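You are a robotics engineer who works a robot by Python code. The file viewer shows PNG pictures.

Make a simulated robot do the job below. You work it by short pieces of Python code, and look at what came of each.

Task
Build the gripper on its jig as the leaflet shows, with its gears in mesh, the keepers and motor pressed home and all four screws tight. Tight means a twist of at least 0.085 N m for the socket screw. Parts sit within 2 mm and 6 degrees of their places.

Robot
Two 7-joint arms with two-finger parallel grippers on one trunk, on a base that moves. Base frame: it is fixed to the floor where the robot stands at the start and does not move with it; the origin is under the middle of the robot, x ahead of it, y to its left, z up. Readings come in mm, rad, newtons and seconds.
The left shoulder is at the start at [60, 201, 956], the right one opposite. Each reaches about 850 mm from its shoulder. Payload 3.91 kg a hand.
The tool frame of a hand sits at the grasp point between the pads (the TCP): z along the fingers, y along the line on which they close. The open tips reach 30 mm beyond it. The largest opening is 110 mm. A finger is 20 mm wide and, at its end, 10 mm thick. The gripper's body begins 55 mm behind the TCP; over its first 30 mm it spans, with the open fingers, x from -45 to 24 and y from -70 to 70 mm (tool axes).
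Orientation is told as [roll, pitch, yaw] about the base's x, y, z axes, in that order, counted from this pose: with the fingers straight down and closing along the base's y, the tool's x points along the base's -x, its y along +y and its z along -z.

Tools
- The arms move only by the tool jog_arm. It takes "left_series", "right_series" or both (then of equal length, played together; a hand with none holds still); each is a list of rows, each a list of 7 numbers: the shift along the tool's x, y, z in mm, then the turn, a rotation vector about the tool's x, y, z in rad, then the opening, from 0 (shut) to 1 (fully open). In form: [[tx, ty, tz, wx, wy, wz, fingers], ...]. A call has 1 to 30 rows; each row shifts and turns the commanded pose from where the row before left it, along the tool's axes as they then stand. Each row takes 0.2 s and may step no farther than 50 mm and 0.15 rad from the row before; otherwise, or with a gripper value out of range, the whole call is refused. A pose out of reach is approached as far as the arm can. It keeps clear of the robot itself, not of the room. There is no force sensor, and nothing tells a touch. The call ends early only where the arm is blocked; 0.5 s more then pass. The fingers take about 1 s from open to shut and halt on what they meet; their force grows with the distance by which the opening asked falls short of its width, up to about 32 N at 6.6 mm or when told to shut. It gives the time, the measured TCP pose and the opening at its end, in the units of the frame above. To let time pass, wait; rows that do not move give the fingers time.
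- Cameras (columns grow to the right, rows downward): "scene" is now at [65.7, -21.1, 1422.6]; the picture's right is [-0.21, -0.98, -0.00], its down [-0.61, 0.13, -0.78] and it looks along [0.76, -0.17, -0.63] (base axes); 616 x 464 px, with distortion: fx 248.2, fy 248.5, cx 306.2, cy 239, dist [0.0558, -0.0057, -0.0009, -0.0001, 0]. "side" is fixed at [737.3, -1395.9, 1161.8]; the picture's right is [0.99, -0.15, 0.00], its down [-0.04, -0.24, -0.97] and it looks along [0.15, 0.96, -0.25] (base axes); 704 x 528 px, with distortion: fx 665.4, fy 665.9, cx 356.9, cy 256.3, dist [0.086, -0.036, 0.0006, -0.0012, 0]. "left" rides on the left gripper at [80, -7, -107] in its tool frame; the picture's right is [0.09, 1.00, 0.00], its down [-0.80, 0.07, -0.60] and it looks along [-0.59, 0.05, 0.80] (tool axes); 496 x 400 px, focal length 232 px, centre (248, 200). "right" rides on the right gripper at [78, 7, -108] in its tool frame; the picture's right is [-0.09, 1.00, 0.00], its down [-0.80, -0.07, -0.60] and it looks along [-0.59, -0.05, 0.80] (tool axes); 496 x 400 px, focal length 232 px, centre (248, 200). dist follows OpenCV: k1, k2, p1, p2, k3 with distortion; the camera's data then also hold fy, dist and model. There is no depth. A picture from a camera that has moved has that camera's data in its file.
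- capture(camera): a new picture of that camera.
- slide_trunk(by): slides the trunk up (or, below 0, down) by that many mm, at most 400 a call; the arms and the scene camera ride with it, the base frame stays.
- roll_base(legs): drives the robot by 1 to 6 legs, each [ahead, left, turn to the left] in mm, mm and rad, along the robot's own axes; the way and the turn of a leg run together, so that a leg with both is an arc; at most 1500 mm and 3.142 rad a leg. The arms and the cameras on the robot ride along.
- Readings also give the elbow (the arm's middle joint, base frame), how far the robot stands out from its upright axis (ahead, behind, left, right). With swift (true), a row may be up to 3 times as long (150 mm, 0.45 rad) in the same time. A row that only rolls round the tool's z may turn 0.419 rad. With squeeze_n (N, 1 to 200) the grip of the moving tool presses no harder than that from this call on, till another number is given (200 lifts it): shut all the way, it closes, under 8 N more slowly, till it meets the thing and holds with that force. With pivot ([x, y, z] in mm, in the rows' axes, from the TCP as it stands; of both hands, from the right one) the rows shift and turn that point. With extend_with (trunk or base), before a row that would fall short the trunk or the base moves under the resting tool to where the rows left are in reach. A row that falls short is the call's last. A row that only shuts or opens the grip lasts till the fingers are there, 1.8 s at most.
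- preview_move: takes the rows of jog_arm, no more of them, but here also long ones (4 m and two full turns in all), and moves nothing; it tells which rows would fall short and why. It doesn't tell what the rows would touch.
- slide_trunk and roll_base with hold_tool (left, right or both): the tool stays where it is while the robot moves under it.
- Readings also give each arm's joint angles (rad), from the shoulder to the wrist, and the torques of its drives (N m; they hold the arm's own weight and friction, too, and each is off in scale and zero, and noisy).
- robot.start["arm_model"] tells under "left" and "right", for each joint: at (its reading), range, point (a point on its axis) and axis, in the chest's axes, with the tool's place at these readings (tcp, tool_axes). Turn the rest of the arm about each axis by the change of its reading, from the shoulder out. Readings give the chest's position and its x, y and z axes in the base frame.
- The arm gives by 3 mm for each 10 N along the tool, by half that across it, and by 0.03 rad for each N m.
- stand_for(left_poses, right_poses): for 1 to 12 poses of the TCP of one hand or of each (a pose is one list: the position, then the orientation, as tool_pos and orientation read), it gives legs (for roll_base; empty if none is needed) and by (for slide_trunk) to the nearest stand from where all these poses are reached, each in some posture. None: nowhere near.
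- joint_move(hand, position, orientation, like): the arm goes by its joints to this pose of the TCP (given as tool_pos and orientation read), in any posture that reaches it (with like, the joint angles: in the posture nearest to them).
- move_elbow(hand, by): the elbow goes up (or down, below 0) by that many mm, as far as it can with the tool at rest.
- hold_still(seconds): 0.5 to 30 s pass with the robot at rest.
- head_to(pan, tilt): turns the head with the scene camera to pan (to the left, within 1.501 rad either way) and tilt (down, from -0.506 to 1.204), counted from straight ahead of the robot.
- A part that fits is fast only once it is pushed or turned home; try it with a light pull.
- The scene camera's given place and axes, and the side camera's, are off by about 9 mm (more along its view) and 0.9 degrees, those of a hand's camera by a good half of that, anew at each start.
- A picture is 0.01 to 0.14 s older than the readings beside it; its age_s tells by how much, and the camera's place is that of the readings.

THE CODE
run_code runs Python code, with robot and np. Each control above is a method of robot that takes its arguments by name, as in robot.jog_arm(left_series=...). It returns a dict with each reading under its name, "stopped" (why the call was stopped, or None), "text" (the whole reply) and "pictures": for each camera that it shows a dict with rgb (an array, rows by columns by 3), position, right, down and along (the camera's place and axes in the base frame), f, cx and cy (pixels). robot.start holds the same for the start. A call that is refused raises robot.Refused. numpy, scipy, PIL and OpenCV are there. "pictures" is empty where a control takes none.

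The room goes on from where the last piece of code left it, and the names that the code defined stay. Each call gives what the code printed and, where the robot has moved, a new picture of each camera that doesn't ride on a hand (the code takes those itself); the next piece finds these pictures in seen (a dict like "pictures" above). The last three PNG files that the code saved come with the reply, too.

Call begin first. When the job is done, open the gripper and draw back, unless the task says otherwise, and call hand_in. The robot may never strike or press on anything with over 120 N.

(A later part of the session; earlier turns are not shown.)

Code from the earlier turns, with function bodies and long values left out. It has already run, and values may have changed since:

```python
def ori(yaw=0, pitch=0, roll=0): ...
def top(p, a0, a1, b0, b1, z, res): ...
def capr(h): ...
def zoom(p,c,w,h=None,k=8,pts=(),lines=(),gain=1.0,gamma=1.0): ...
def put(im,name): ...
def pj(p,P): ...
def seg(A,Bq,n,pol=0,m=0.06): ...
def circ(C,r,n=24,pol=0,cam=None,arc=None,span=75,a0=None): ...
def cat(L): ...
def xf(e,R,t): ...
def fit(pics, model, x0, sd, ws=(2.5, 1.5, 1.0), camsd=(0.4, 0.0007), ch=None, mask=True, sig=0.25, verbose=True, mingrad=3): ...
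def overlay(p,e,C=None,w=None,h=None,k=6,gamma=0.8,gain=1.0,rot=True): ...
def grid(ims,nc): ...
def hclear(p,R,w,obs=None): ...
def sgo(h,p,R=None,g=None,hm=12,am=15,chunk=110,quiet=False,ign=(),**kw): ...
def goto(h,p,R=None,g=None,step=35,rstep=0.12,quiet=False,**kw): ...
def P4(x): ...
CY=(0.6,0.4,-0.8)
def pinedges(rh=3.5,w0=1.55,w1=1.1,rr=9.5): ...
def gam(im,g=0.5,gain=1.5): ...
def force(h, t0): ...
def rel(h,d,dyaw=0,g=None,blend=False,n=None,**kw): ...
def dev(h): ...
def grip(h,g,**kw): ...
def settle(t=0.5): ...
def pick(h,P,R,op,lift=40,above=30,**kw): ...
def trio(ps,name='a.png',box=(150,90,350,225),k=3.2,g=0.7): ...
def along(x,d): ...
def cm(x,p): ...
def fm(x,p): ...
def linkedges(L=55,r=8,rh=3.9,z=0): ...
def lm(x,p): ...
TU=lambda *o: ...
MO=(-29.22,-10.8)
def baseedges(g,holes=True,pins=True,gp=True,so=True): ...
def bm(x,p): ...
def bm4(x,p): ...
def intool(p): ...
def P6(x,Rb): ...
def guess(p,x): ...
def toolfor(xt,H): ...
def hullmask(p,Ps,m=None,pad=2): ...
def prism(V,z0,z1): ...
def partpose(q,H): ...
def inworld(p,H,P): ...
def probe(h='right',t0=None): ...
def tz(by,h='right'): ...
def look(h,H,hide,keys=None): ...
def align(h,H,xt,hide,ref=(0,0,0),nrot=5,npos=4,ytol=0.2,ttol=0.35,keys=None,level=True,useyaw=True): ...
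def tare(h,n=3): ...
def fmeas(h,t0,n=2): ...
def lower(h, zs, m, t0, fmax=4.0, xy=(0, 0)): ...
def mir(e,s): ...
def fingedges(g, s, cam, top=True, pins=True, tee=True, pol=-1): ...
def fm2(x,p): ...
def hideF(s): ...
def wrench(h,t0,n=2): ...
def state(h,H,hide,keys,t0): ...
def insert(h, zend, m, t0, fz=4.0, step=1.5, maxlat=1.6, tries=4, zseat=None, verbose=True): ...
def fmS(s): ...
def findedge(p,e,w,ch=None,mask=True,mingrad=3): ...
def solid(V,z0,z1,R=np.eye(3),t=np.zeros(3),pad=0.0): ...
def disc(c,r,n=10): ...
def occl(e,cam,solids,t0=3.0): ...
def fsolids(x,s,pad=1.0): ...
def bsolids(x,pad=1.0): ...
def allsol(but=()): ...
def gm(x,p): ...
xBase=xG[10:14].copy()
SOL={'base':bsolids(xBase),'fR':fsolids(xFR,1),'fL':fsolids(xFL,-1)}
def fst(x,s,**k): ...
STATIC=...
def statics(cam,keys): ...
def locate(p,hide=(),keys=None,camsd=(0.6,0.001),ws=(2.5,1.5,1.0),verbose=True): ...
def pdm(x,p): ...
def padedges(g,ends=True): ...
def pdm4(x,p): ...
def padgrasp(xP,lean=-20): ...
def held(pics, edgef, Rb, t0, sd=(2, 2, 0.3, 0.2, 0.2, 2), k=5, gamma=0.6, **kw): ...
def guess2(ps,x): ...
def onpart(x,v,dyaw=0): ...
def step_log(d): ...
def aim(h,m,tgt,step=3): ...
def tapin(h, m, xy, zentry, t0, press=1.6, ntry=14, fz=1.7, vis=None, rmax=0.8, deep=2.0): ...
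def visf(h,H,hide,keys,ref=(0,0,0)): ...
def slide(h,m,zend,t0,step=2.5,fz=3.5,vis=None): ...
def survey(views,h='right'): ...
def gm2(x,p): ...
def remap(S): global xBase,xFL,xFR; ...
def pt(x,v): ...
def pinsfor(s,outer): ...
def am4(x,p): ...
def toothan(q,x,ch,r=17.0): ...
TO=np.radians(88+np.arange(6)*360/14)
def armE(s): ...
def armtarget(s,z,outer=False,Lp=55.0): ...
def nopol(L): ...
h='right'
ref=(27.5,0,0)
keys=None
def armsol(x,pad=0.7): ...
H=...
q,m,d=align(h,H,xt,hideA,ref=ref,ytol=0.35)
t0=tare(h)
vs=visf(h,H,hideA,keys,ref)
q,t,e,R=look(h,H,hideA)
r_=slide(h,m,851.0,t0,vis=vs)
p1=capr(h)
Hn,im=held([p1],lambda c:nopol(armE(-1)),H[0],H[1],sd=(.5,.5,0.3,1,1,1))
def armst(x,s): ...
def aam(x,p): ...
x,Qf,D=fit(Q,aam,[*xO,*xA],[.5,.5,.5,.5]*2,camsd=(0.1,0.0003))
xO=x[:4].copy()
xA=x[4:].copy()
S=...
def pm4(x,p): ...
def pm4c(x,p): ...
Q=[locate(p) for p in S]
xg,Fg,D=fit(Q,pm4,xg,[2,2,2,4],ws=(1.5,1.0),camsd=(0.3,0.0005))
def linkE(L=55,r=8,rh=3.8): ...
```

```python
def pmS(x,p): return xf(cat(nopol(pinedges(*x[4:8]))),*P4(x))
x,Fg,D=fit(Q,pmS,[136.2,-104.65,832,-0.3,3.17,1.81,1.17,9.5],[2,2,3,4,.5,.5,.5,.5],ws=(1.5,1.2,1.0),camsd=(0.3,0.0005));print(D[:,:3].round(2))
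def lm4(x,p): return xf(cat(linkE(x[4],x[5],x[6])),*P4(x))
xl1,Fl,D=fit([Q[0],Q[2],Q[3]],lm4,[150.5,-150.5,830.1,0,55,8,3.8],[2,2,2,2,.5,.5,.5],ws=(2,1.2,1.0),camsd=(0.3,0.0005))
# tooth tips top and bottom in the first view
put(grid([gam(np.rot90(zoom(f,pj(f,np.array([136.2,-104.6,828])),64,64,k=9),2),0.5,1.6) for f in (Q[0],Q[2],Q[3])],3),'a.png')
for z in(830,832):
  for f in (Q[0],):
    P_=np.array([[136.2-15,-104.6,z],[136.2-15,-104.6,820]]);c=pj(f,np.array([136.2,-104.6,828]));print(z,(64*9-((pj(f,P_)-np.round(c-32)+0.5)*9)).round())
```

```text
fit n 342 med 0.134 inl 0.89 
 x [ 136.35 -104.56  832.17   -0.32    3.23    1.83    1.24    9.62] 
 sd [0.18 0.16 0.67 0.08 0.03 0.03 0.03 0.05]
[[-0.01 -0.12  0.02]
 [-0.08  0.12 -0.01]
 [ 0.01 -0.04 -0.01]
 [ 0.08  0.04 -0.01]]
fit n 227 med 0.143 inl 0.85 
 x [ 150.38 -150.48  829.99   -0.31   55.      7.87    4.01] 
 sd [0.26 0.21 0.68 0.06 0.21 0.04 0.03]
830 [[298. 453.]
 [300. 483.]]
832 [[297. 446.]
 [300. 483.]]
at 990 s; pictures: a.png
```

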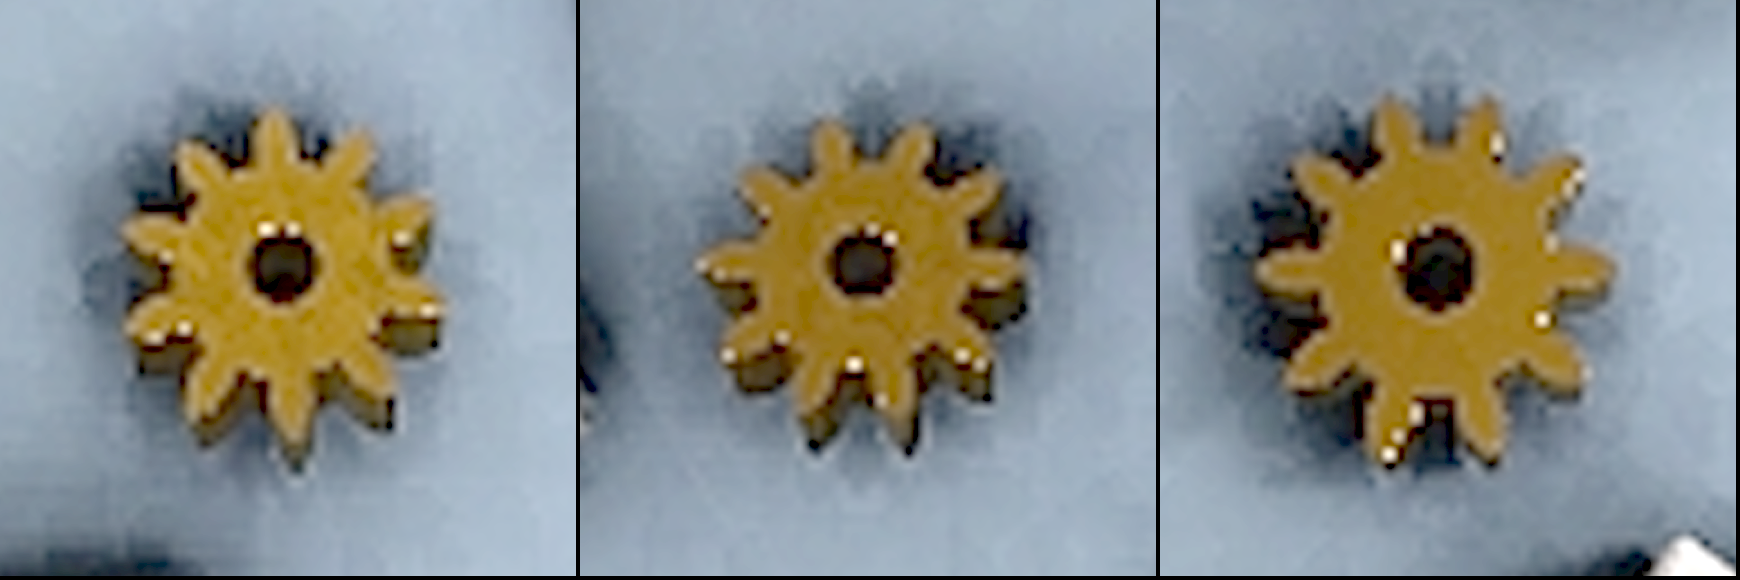

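```python
xg=np.array([136.35,-104.56,832.05,-0.32]);PGm=tuple(x[4:8])
pinE=lambda c=None:nopol(pinedges(*PGm))
P=[xg[0]-1.5,xg[1],853.3]
ps=pick('right',P,ori(xg[3]),42,lift=55)
trio(ps,box=(170,90,330,215),k=3.9)
H0=guess2(ps,xg);print(H0[1].round(2))
H,im=held([ps[2]],pinE,H0[0],H0[1],sd=(1.5,1.5,0.3,0.3,0.3,2));print(H[1].round(2))
cP=pt(xBase,MO);dO=np.degrees(np.arctan2(*(xO[:2]-cP[:2])[::-1]));toothO=np.degrees(TO[3])+xO[3]
err=(toothO-(dO+180));ywP=dO+18-err*1.4;print(cP,dO,toothO,err,ywP)
xt=[cP[0],cP[1],868,ywP]
Pt,Rt=toolfor(xt,H)
sgo('right',Pt+[0,0,14],Rt);goto('right',Pt,Rt);settle()
p=capr('right')
H,im=held([ps[2],p],pinE,H0[0],H0[1],sd=(1.5,1.5,0.3,0.3,0.3,2),k=8);print(H[1].round(2));put(im,'b.png')
hideG=[prism(disc((0,0),16.5,12),-12,0)]
q,t,e,R=look('right',H,hideG);print(t.round(2),e.round(2),len(q['_e'][0]))
put(overlay(q,q['_e'],k=4),'c.png')
```

```text
width 27.0 f [ 0.  -0.1 -0.2] dev [ 0.4 -0.6  0. ]
 arm {} hand {} elbow [-101. -232. 1221.] chest z 1045.7
lifted, width 27.0
[-0.57  0.14 22.19]
fit n 70 med 0.139 inl 0.93 
 x [ 0.49 -0.27  0.07  0.04  0.09 -0.05] 
 sd [0.16 0.03 0.27 0.28 0.26 0.16]
[-1.06 -0.13 22.12]
[-53.882 -10.472 840.823] -12.449118593255628 141.17064636160987 -26.380235045134498 42.483210469932665
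right p [-54.43 -11.93 903.2 ] yaw,pitch,roll [42.07 -0.    0.17] w 27.0 q [-0.38, 0.759, 0.265, 1.824, -0.621, 0.887, 0.328]
 arm {} hand {} elbow [-175. -225. 1302.] chest z 1046.1
right p [-55.78 -10.63 890.1 ] yaw,pitch,roll [42.65 -0.11  0.17] w 27.0 q [-0.379, 0.787, 0.251, 1.829, -0.639, 0.855, 0.332]
fit n 140 med 0.126 inl 0.91 
 x [ 0.51 -0.27  0.06  0.12  0.13 -0.03] 
 sd [0.15 0.02 0.25 0.27 0.24 0.12]
[-1.08 -0.13 22.13]
[-54.64 -11.64 868.34] [42.75  0.25  0.05] 308
at 1002 s; pictures: scene, side, a.png, b.png, c.png
```

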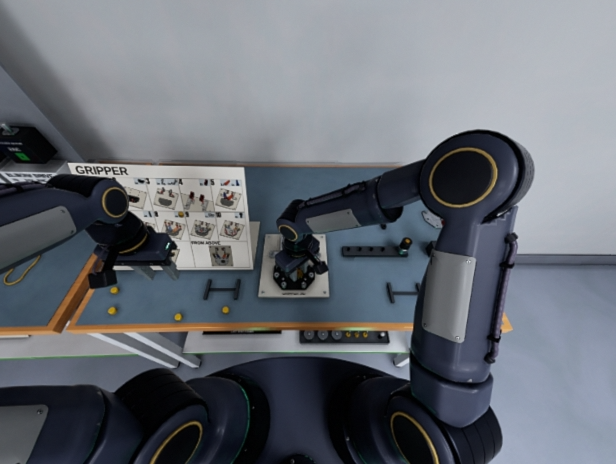

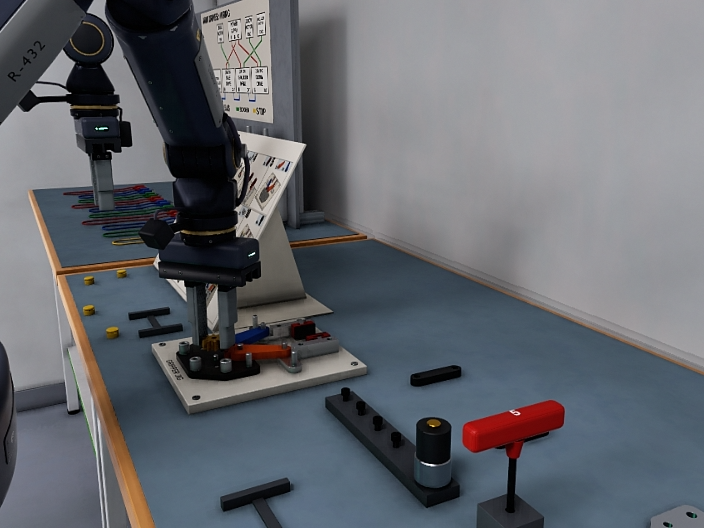

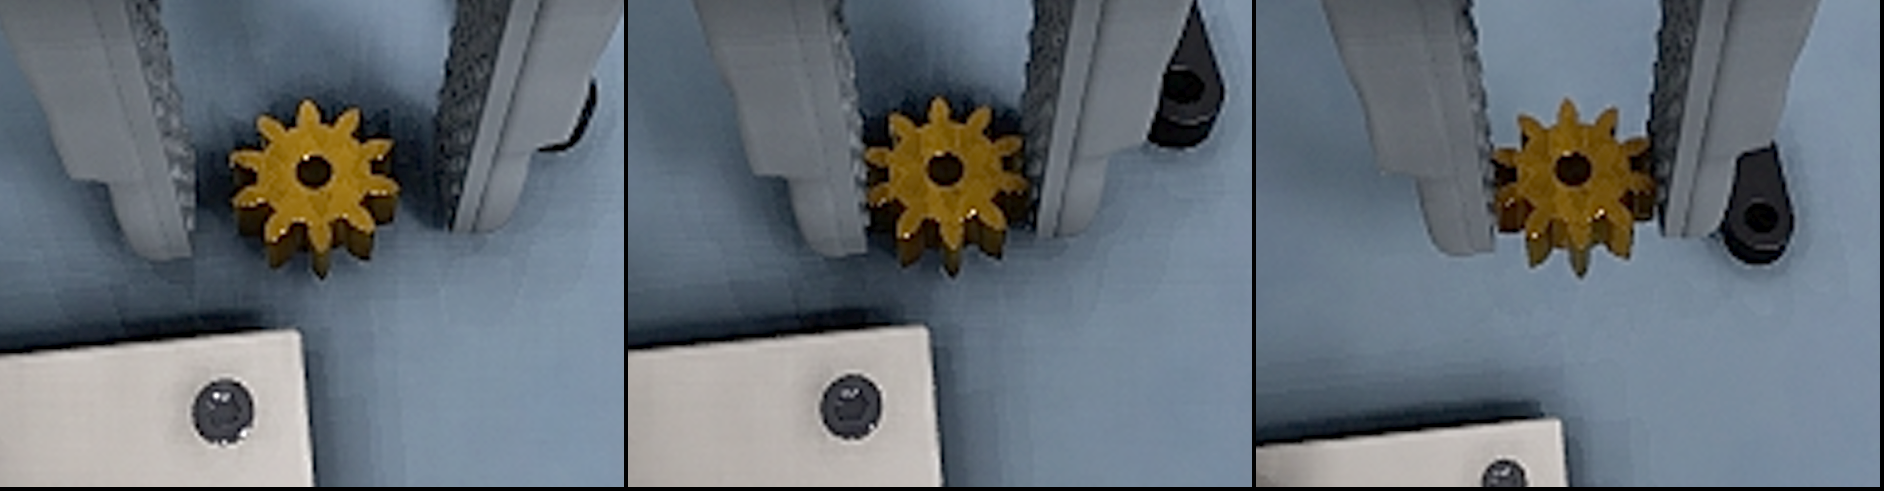

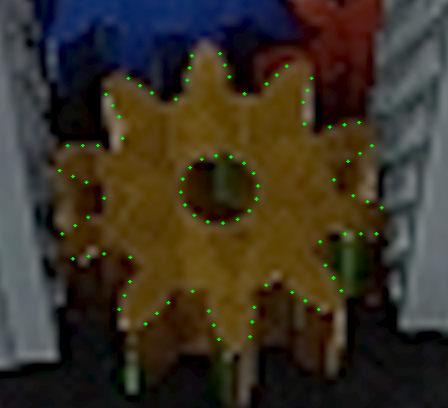

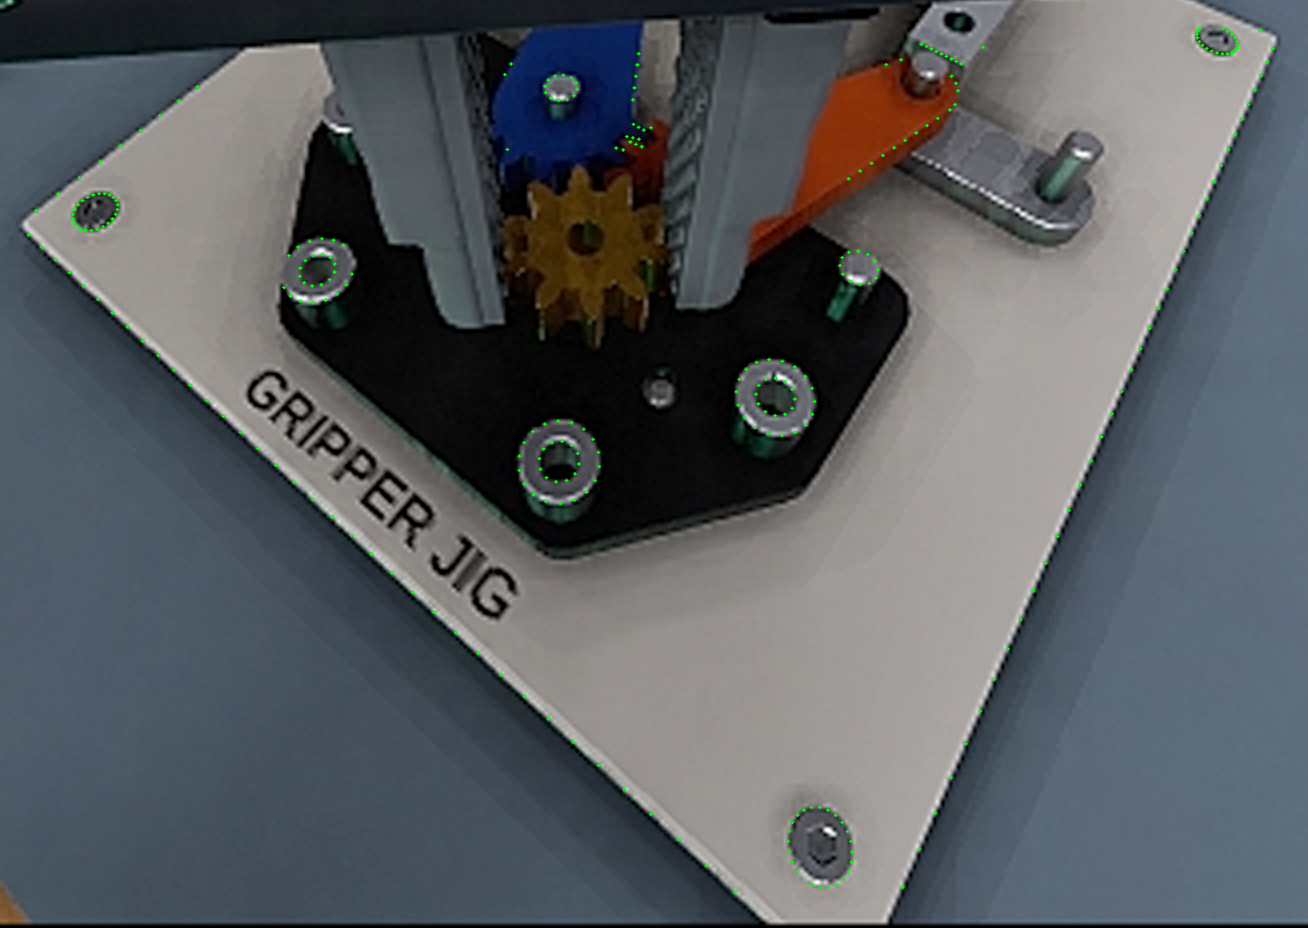

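```python
toothO=np.degrees(TO[4])+xO[3];err=(toothO-(dO+180));ywP=dO+18-err*1.4;print(toothO,err,ywP)
xt=[cP[0],cP[1],867,ywP];Pt,Rt=toolfor(xt,H)
rel(h,[0,0,6]);goto(h,Pt+[0,0,6],Rt,quiet=True);goto(h,Pt,Rt)
q,m,d=align(h,H,xt,hideG,ytol=0.6)
t0=tare(h);vs=visf(h,H,hideG,None)
r_=slide(h,m,858.5,t0,vis=vs,fz=2);print(r_)
q,t,e,R=look(h,H,hideG);print(t.round(2),e.round(2));put(gam(overlay(q,q['_e'],C=t,w=160,h=130,k=7),0.7,1.3),'a.png')
```

```text
166.8849320758956 -0.6659493308487754 6.483210469932658
right p [-54.8  -10.22 888.2 ] yaw,pitch,roll [ 6.55 -0.06  0.06] w 27.0 q [-0.476, 0.778, 0.124, 1.829, -0.536, 0.81, 0.881]
 off [0.48 0.61 0.35] yaw -0.32 tilt [ 0.24 -0.09] n 289
 mean off [ 0.02 -0.03  0.06] scatter [0.17 0.14 0.27] last [ 0.12 -0.17  0.3 ] yaw [ 6.81  0.22 -0.09]
  aim z 864.4 f [ 0.   0.1 -0.5] [-54.09 -10.63 864.75]
  aim z 861.9 f [ 0.   0.  -0.1] [-53.97 -10.05 862.73]
  aim z 859.4 f [ 0.1  0.1 -0. ] [-54.2 -10.6 859.9]
  aim z 858.5 f [ 0.1  0.1 -0.1] [-54.34  -9.91 859.15]
end
[-54.34  -9.91 859.15] [ 6.8   0.27 -0.09]
at 1018 s; pictures: scene, side, a.png
```

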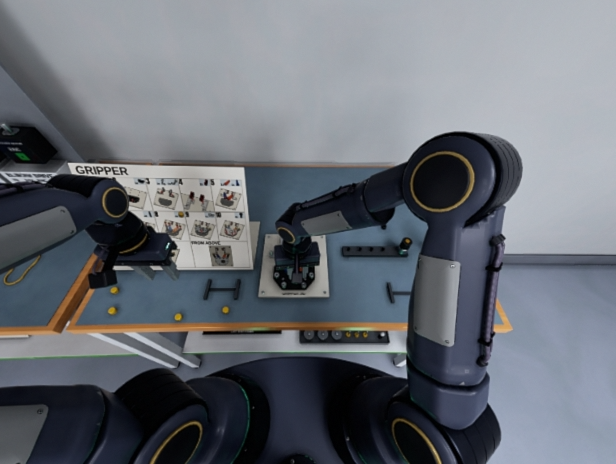

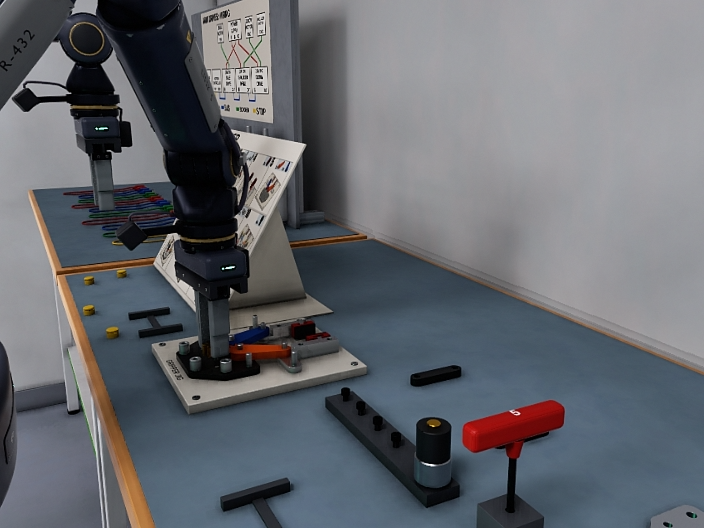

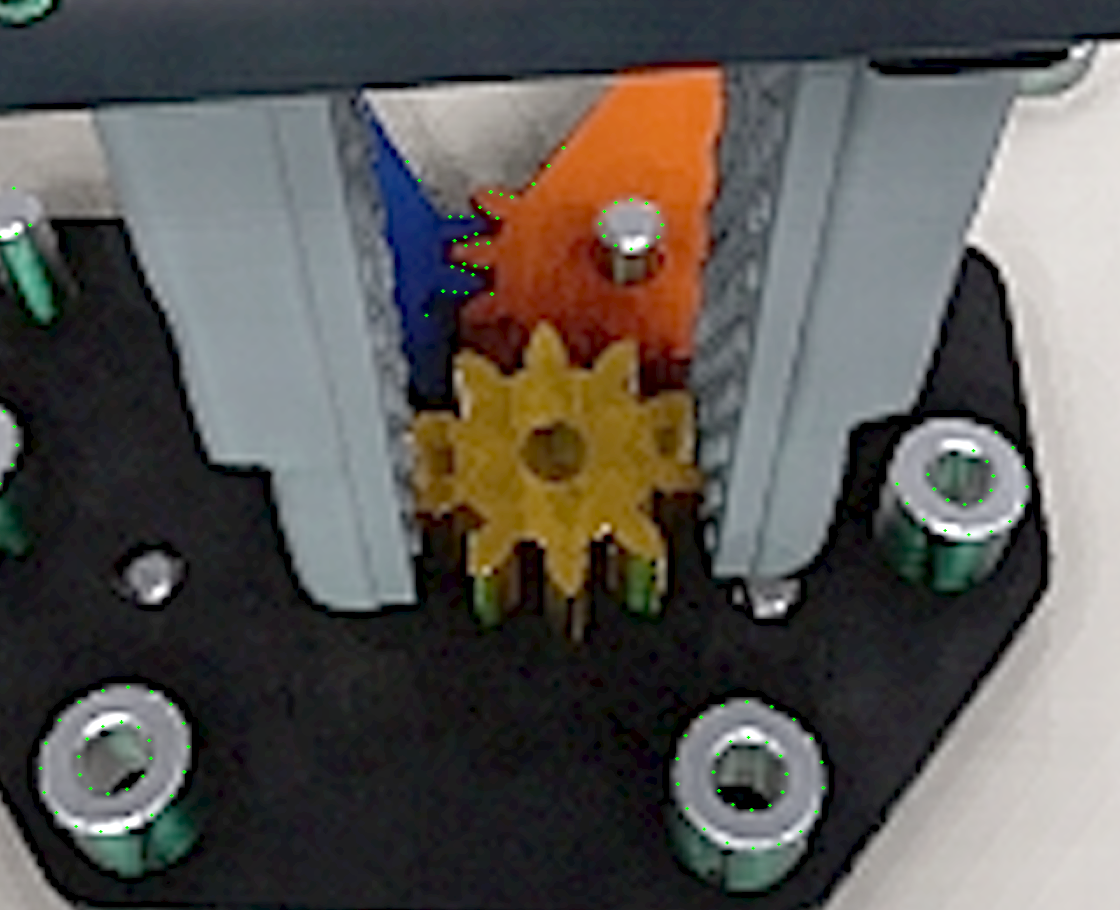

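```python
ok=tapin(h,m,cP[:2],857.2,t0,vis=vs,deep=1.5);print(ok)
if ok:
    r_=slide(h,m,852.0,t0,vis=vs,fz=2.5,step=1.2);print(r_)
q,t,e,R=look(h,H,hideG);print(t.round(2),e.round(2));put(gam(overlay(q,q['_e'],C=t,w=160,h=130,k=7),0.7,1.3),'a.png')
```

```text
try 0 [0. 0.] f [ 0.2  0.1 -0.3] [-54.62 -10.48 856.29]
   deeper: f [1.8 0.2 1.7] [-53.99 -10.31 854.81]
True
  aim z 852.9 f [ 0.7  0.6 -0.5] [-53.66 -10.52 853.69]
  aim z 852.0 f [ 0.8  1.1 -0.2] [-53.66 -10.63 853.02]
end
[-53.64 -10.63 853.02] [ 7.03  0.17 -0.03]
at 1024 s; pictures: scene, side, a.png
```

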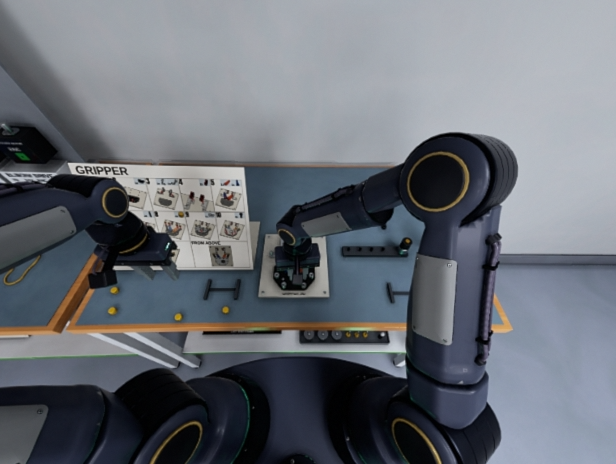

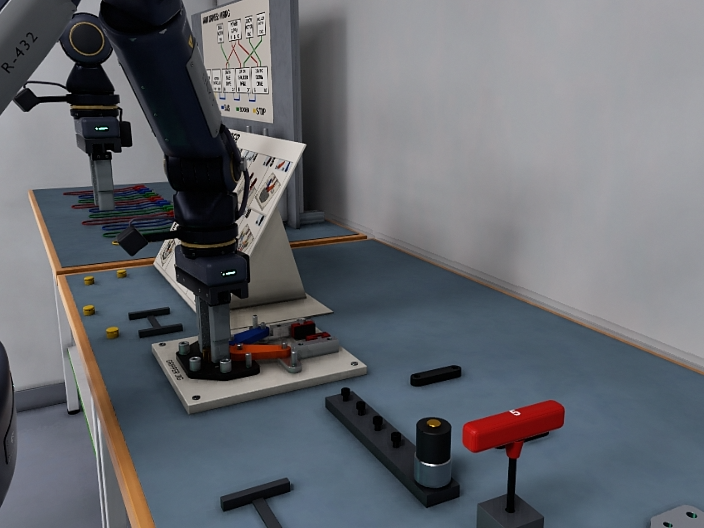

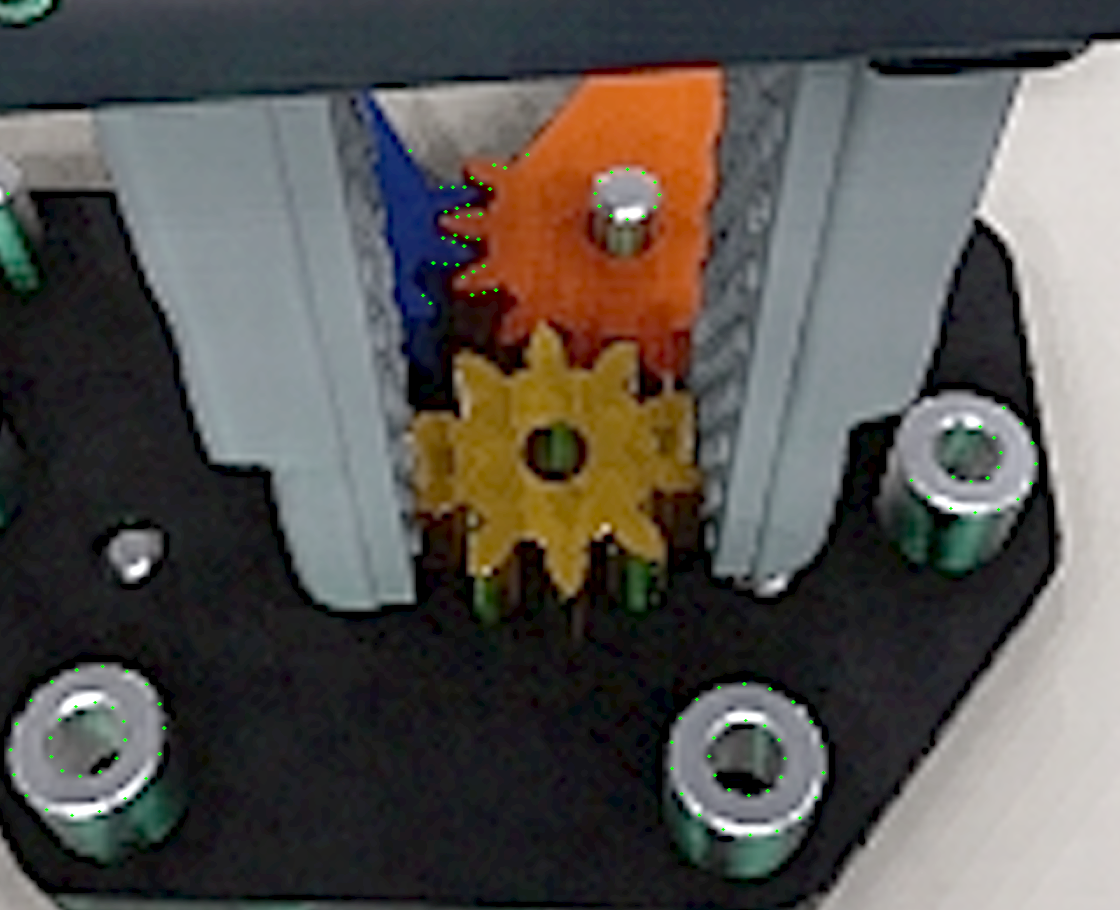

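```python
grip(h,31/110);settle();print('f',force(h,t0).round(1));rel(h,[0,0,35]);settle()
S=survey([((-15,-10,892),ori(0,-22)),((-20,-10,892),ori(50,-5)),((-20,-20,892),ori(-40,-5))])
xPi=np.array([cP[0],cP[1],852.6,7]);SOL['pin']=[solid(disc((0,0),15,12),-12,0,*P4(xPi),0.3)]
Q=[locate(p) for p in S]
pmF=lambda x,p:xf(cat(pinE()),*P4(x))
xPi,Fg,D=fit(Q,pmF,xPi,[1,1,1,3],ws=(2,1.2,1.0),camsd=(0.1,0.0003))
put(gam(top(Q[0],-100,40,-75,75,851.5,8),0.7,1.2),'a.png')
```

```text
f [0.  0.1 0.1]
 located: n 394 med 0.2 shift [-0.28 -0.35  0.56] [-1.5  3.4  2. ]
 located: n 376 med 0.19 shift [-0.06 -0.41  0.35] [-1.4  3.2 -1.1]
 located: n 422 med 0.22 shift [-0.21  0.68 -0.29] [-1.   2.7  0.2]
fit n 256 med 0.17 inl 0.86 
 x [-54.31 -10.78 852.33   6.3 ] 
 sd [0.06 0.06 0.23 0.08]
at 1036 s; pictures: scene, side, a.png
```

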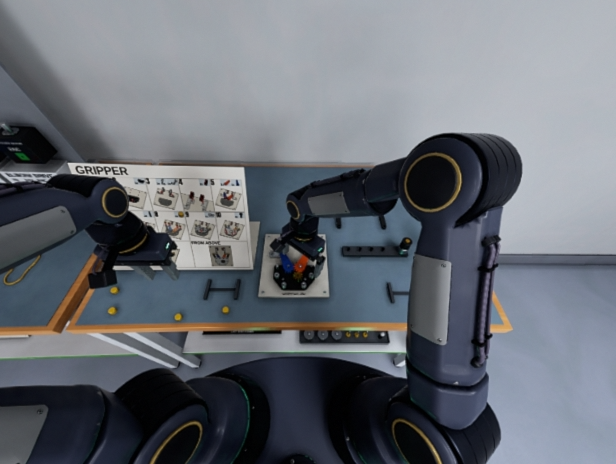

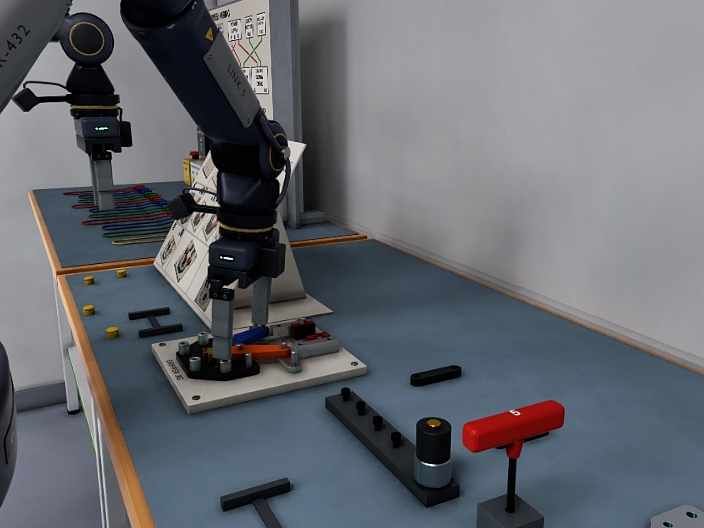

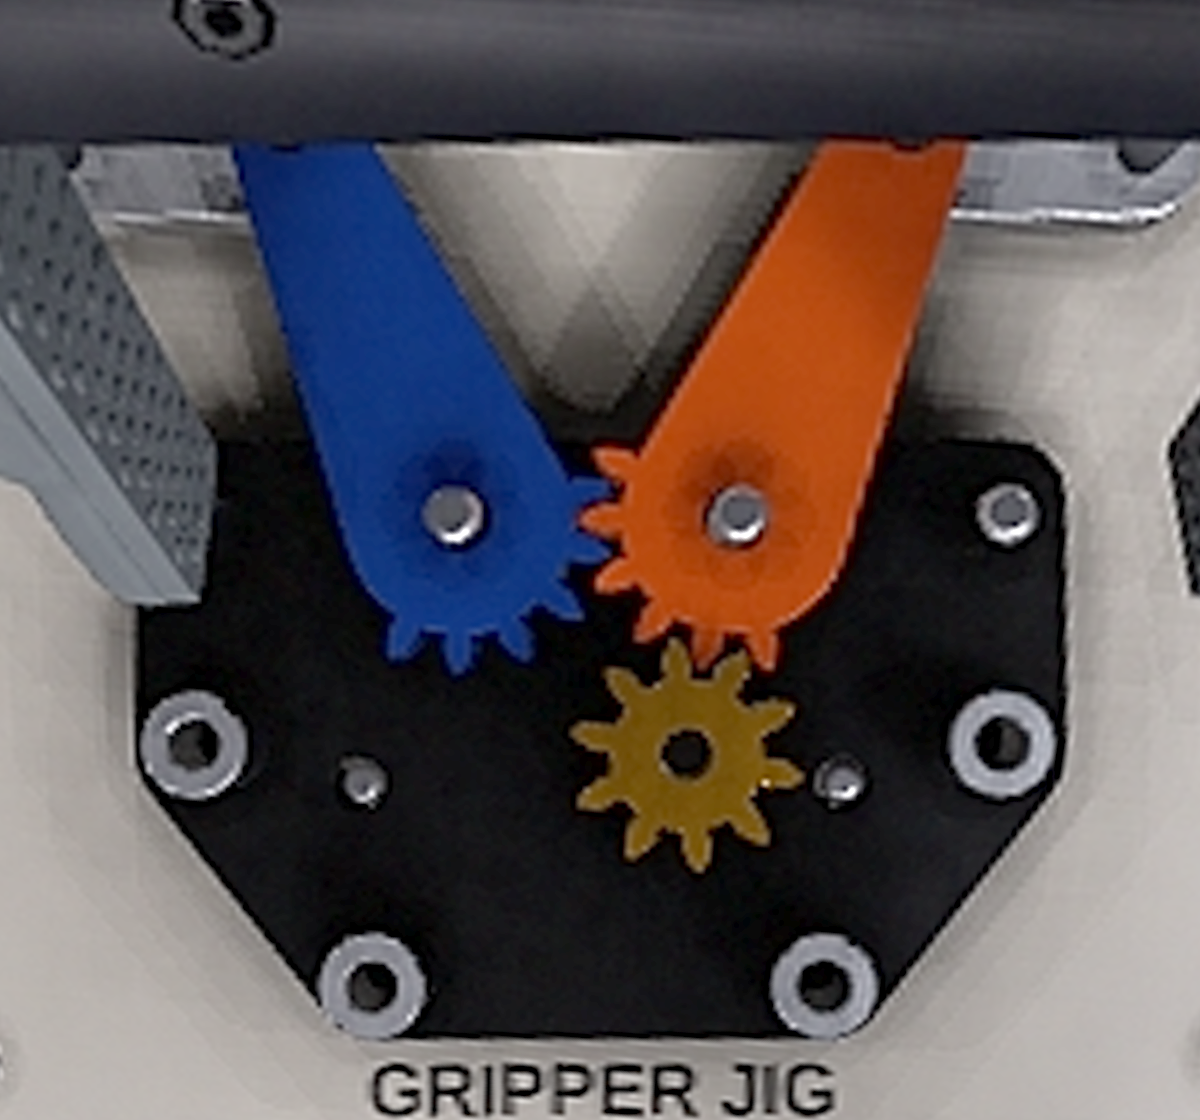

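```python
STATIC['pin']=lambda cam,x=xPi.copy():[pmF(x,None)];SOL['pin']=[solid(disc((0,0),15,12),-12,0,*P4(xPi),0.3)]
for gx in(27.5,38):
  for pit in(0,15):
    xt=armtarget(-1,850.6,True);P=[*along(xt,gx),850.6+24];R=ori(xt[3],pit)
    print(gx,pit,hclear(np.array(P)+[-8*(pit>0),0,0],R,22)['leaflet'],hclear(np.array(P)+[0,0,25],R,22)['leaflet'])
LG=(55,7.87,4.0)
P=[*along(xl1,37),853.6]
ps=pick('right',P,ori(xl1[3]),34,lift=55)
trio(ps,box=(160,60,340,235),k=3.5)
H0=guess2(ps,[*xl1[:2],830.07,xl1[3]]);print(H0[1].round(2))
lE=lambda c=None:linkE(*LG)
xt=armtarget(1,872,True);print(xt)
H,im=held([ps[2]],lE,H0[0],H0[1],sd=(1.5,1.5,0.3,0.3,0.3,2));print(H[1].round(2))
Pt,Rt=toolfor(xt,H)
sgo('right',Pt+[0,0,12],Rt);goto('right',Pt,Rt);settle()
p=capr('right')
H,im=held([ps[2],p],lE,H0[0],H0[1],sd=(1.5,1.5,0.3,0.3,0.3,2),gamma=0.5);print(H[1].round(2));put(im,'b.png')
hideL=[prism(np.vstack([disc((0,0),9,12),disc((55,0),9,12)]),-10,0)]
q,t,e,R=look('right',H,hideL);print(t.round(2),e.round(2),len(q['_e'][0]))
put(overlay(q,q['_e'],k=4),'c.png')
```

```text
27.5 0 12.9 24.6
27.5 15 34.4 36.4
38 0 4.2 15.3
38 15 28.6 29.8
width 15.3 f [ 0.3 -0.1 -0.7] dev [0.7 0.3 0.4]
 arm {} hand {} elbow [ -84. -246. 1188.] chest z 1045.1
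lifted, width 15.3
[37.15  0.18 23.38]
[np.float64(-24.745773946112728), np.float64(-49.472756171798146), 872, np.float64(-24.00391833121)]
fit n 53 med 0.203 inl 0.77 
 x [ 0.21 -0.11 -0.36  0.01  0.74 -0.06] 
 sd [0.09 0.05 0.25 0.3  0.18 0.15]
[36.94  0.07 23.75]
right p [  8.31 -64.2  907.1 ] yaw,pitch,roll [-23.53   1.03   0.06] w 15.3 q [-0.426, 0.742, -0.016, 1.703, -0.428, 0.873, 1.126]
 arm {} hand {} elbow [-183. -218. 1311.] chest z 1045.0
right p [  7.2  -65.62 896.3 ] yaw,pitch,roll [-23.47   1.03  -0.06] w 15.3 q [-0.421, 0.764, -0.023, 1.71, -0.435, 0.843, 1.127]
fit n 109 med 0.204 inl 0.82 
 x [ 0.21 -0.06 -0.33  0.03  0.86 -0.21] 
 sd [0.08 0.03 0.24 0.29 0.16 0.09]
[36.94  0.12 23.72]
[-25.86 -50.37 871.95] [-23.81  -0.03  -0.21] 461
at 1048 s; pictures: scene, side, a.png, b.png, c.png
```

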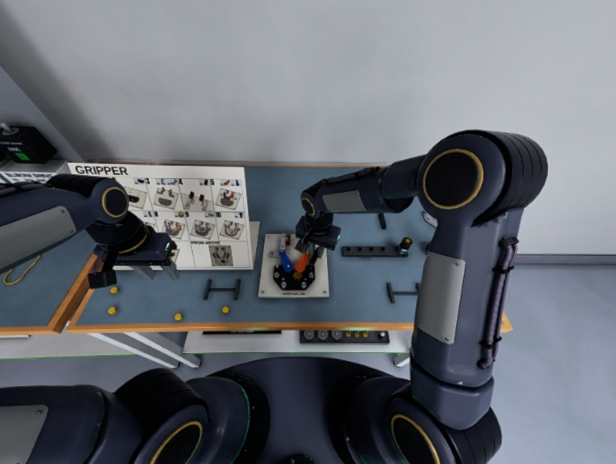

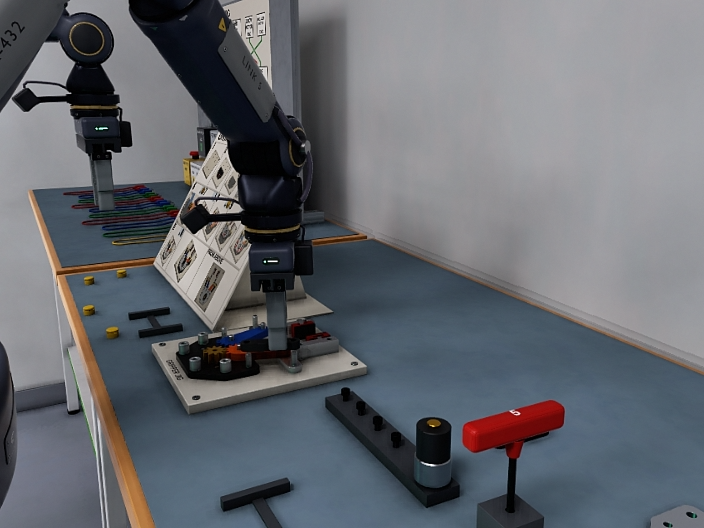

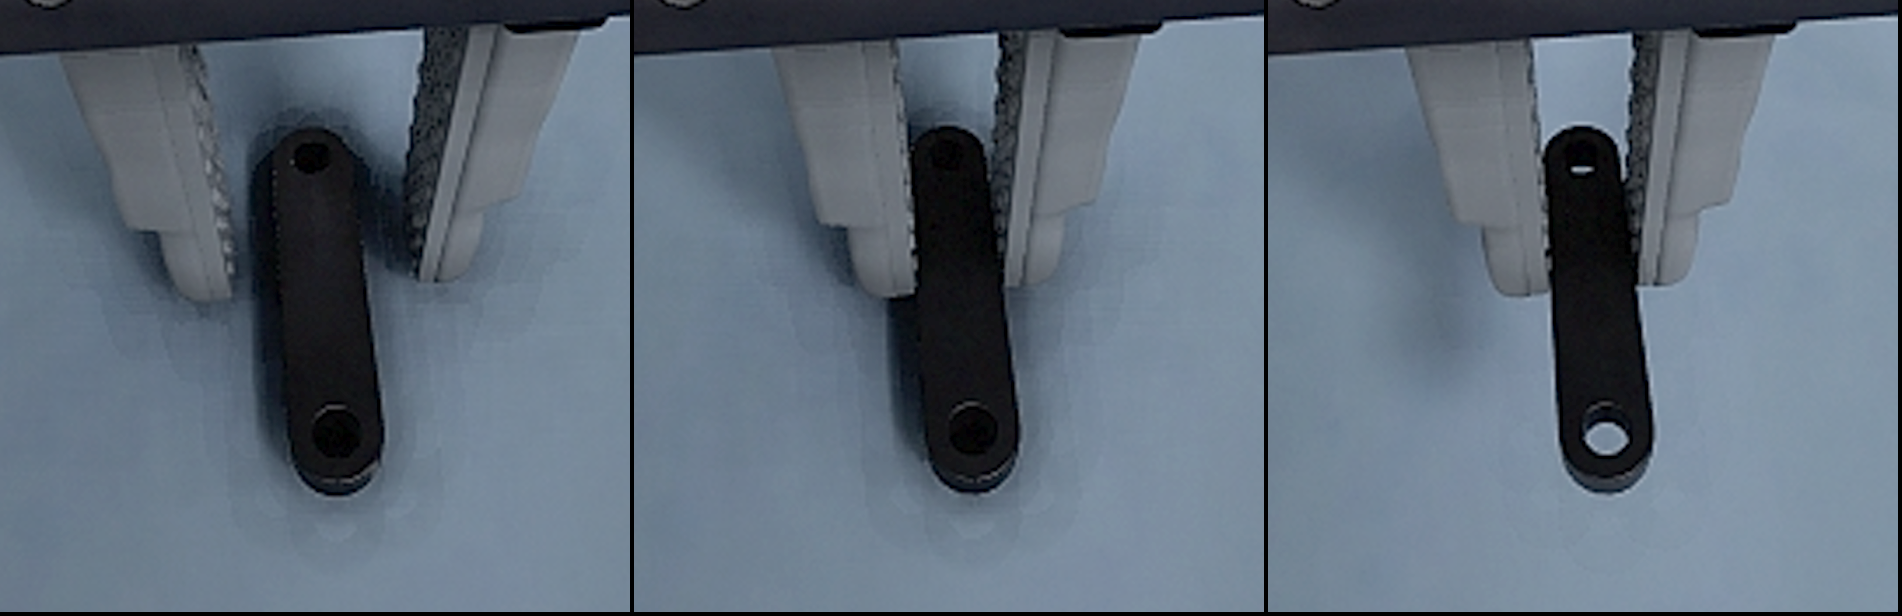

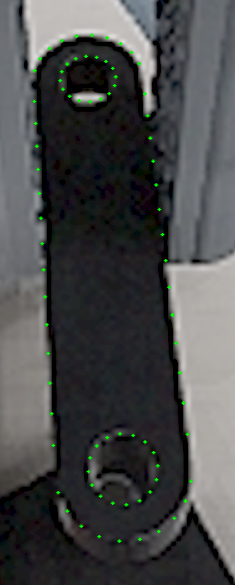

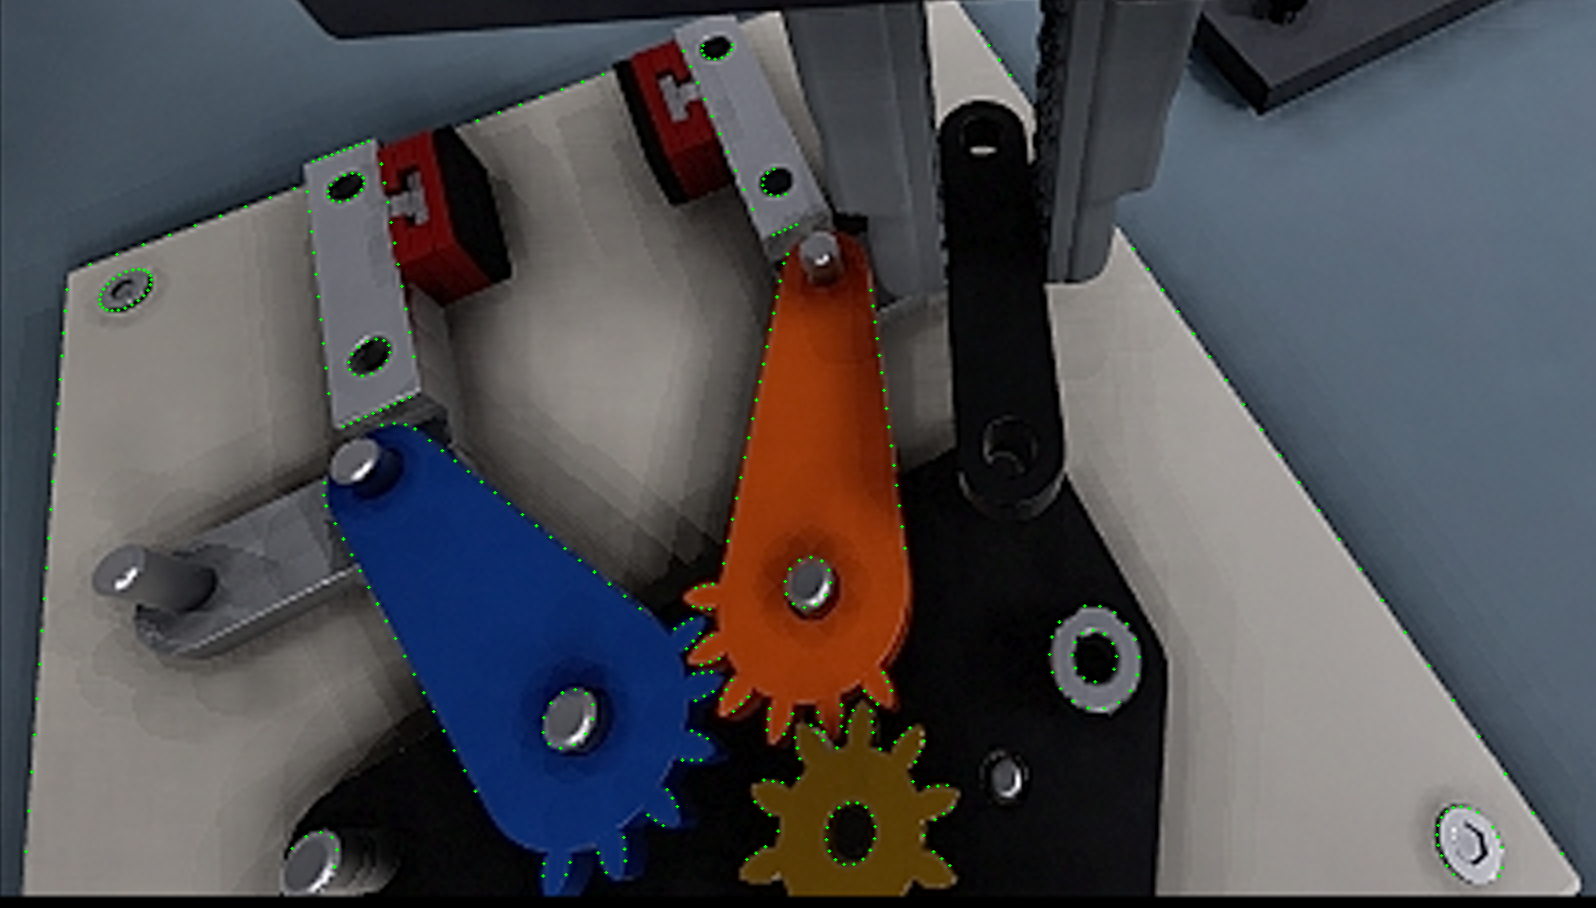

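```python
def linkH(ps,H0,extra=()):
    Ha,_=held([ps[0]],lE,H0[0],H0[1],sd=(1.5,1.5,0.05,0.05,0.05,2))
    Hb,im=held([ps[1],ps[2],*extra],lE,H0[0],H0[1],sd=(1.5,1.5,0.05,0.05,0.05,2),gamma=0.5)
    print('H',Ha[1].round(2),Hb[1].round(2));t=Hb[1].copy();t[0]=(Ha[1][0]+Hb[1][0])/2
    return (Hb[0],t),im
H,im=linkH(ps,H0,[p])
xt=armtarget(1,871,True)
q,m,d=align(h,H,xt,hideL,ref=ref,ytol=0.35)
t0=tare(h);xy=pt(xt,ref[:2])[:2];vs=visf(h,H,hideL,keys,ref)
ok=tapin(h,m,xy,867.2,t0,vis=vs);print(ok)
q,t,e,R=look(h,H,hideL);print(t.round(2),e.round(2));put(gam(overlay(q,None,C=pt([*t,e[0]],(25,0)),w=150,h=160,k=6),0.7,1.3),'a.png')
Hn,im=held([q],lE,H[0],H[1],sd=(.5,.5,0.3,1,1,1))
```

```text
fit n 67 med 0.265 inl 0.78 
 x [-0.67  0.23 -0.02  0.    0.04 -0.04] 
 sd [0.06 0.05 0.05 0.05 0.05 0.11]
fit n 155 med 0.24 inl 0.7 
 x [-0.15 -0.14 -0.06 -0.    0.1   0.26] 
 sd [0.04 0.03 0.05 0.05 0.05 0.09]
H [37.81  0.41 23.41] [37.3   0.04 23.44]
 off [ 1.53  0.41 -1.64] yaw -0.66 tilt [-0.76 -0.24] n 464
 off [-0.5  -0.29 -1.12] yaw 0.35 tilt [-0.12 -0.08] n 452
 off [-0.37  0.29 -1.5 ] yaw -0.15 tilt [0.17 0.35] n 452
 off [-0.2  -0.41 -1.89] yaw 0.14 tilt [0.09 0.01] n 459
 mean off [0.04 0.07 0.  ] scatter [0.11 0.24 0.3 ] last [0.21 0.37 0.02] yaw [-24.13   0.11   0.02]
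  try 0 [0. 0.] f [-1.3 -0.9  1.2] [  0.49 -60.28 865.51]
   deeper: f [-0.1 -0.7 -0.1] [  0.27 -60.32 863.97]
True
[-24.83 -49.09 864.05] [-24.1    0.16   0.05]
fit n 54 med 0.173 inl 0.8 
 x [ 0.44  0.02  0.1   0.2   1.02 -0.4 ] 
 sd [0.1  0.05 0.28 0.92 0.21 0.13]
at 1062 s; pictures: scene, side, a.png
```

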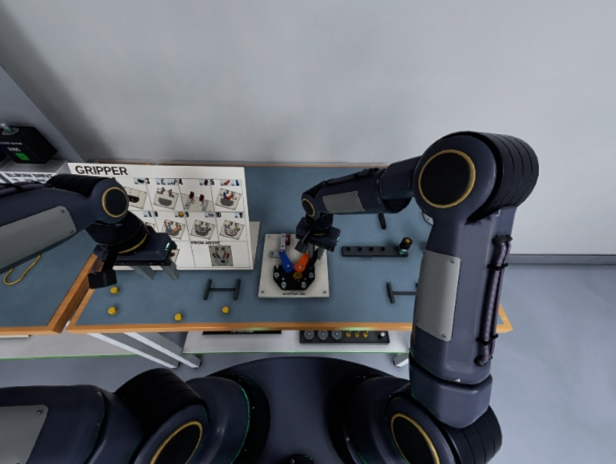

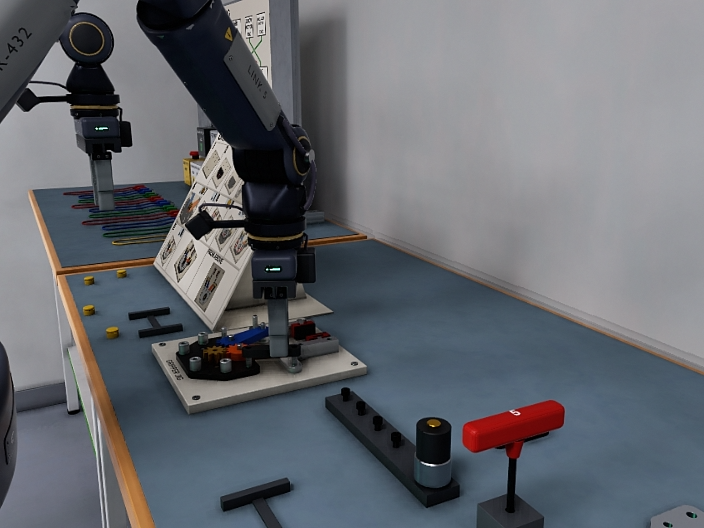

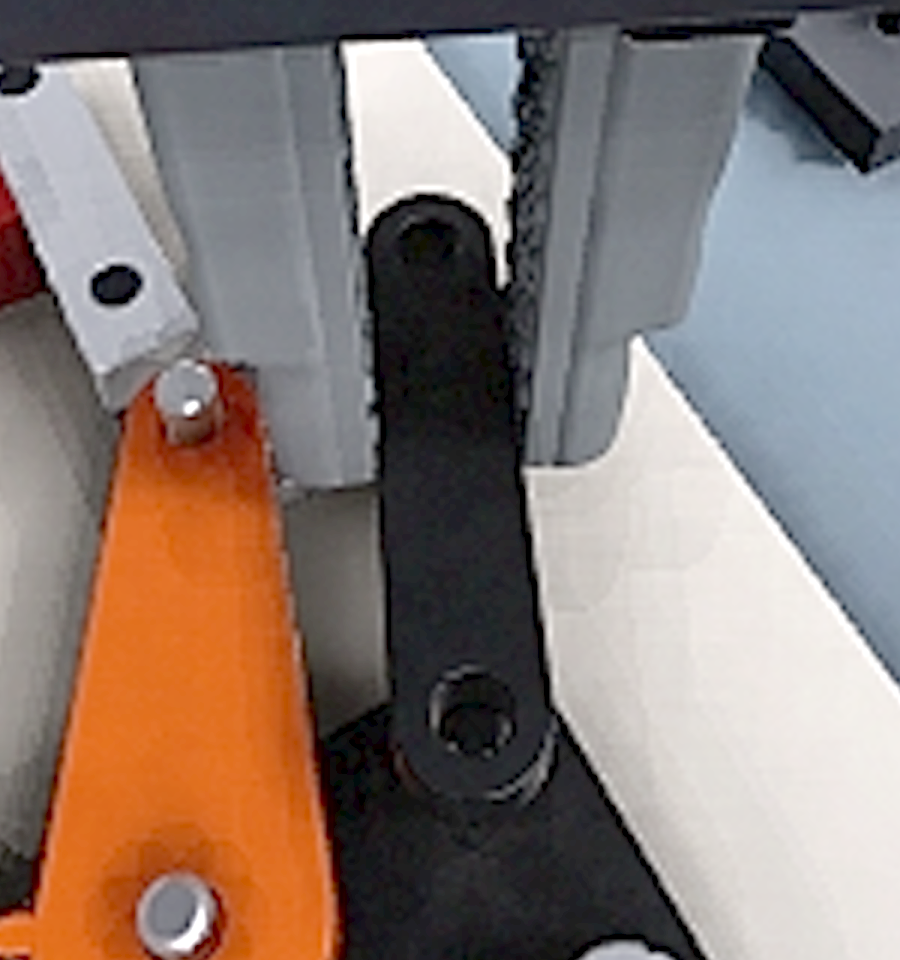

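```python
r_=slide(h,m,851.5,t0,vis=vs,fz=2.5);print(r_)
p1=capr(h);zt=vs()[2]
if zt<853.5:
    grip(h,19/110);settle();print('f',force(h,t0).round(1));p2=capr(h);rel(h,[0,0,12],step=4);rel(h,[0,0,28]);settle();p3=capr(h)
    trio([p1,p2,p3],box=(130,70,370,290),k=2.7)
```

```text
aim z 861.1 f [ 0.2  0.1 -0.3] [  0.17 -60.72 862.05]
  aim z 858.6 f [ 0.5 -0.3 -0.3] [  0.03 -60.19 858.92]
  aim z 856.1 f [ 0.4 -1.  -0.6] [ -0.1  -60.16 855.94]
  aim z 853.6 f [-0.5 -0.8 -0.8] [  0.41 -60.18 853.41]
  aim z 851.5 f [ 0.  -0.1 -0.5] [  0.14 -60.13 851.67]
end
f [0. 0. 0.]
at 1073 s; pictures: scene, side, a.png
```

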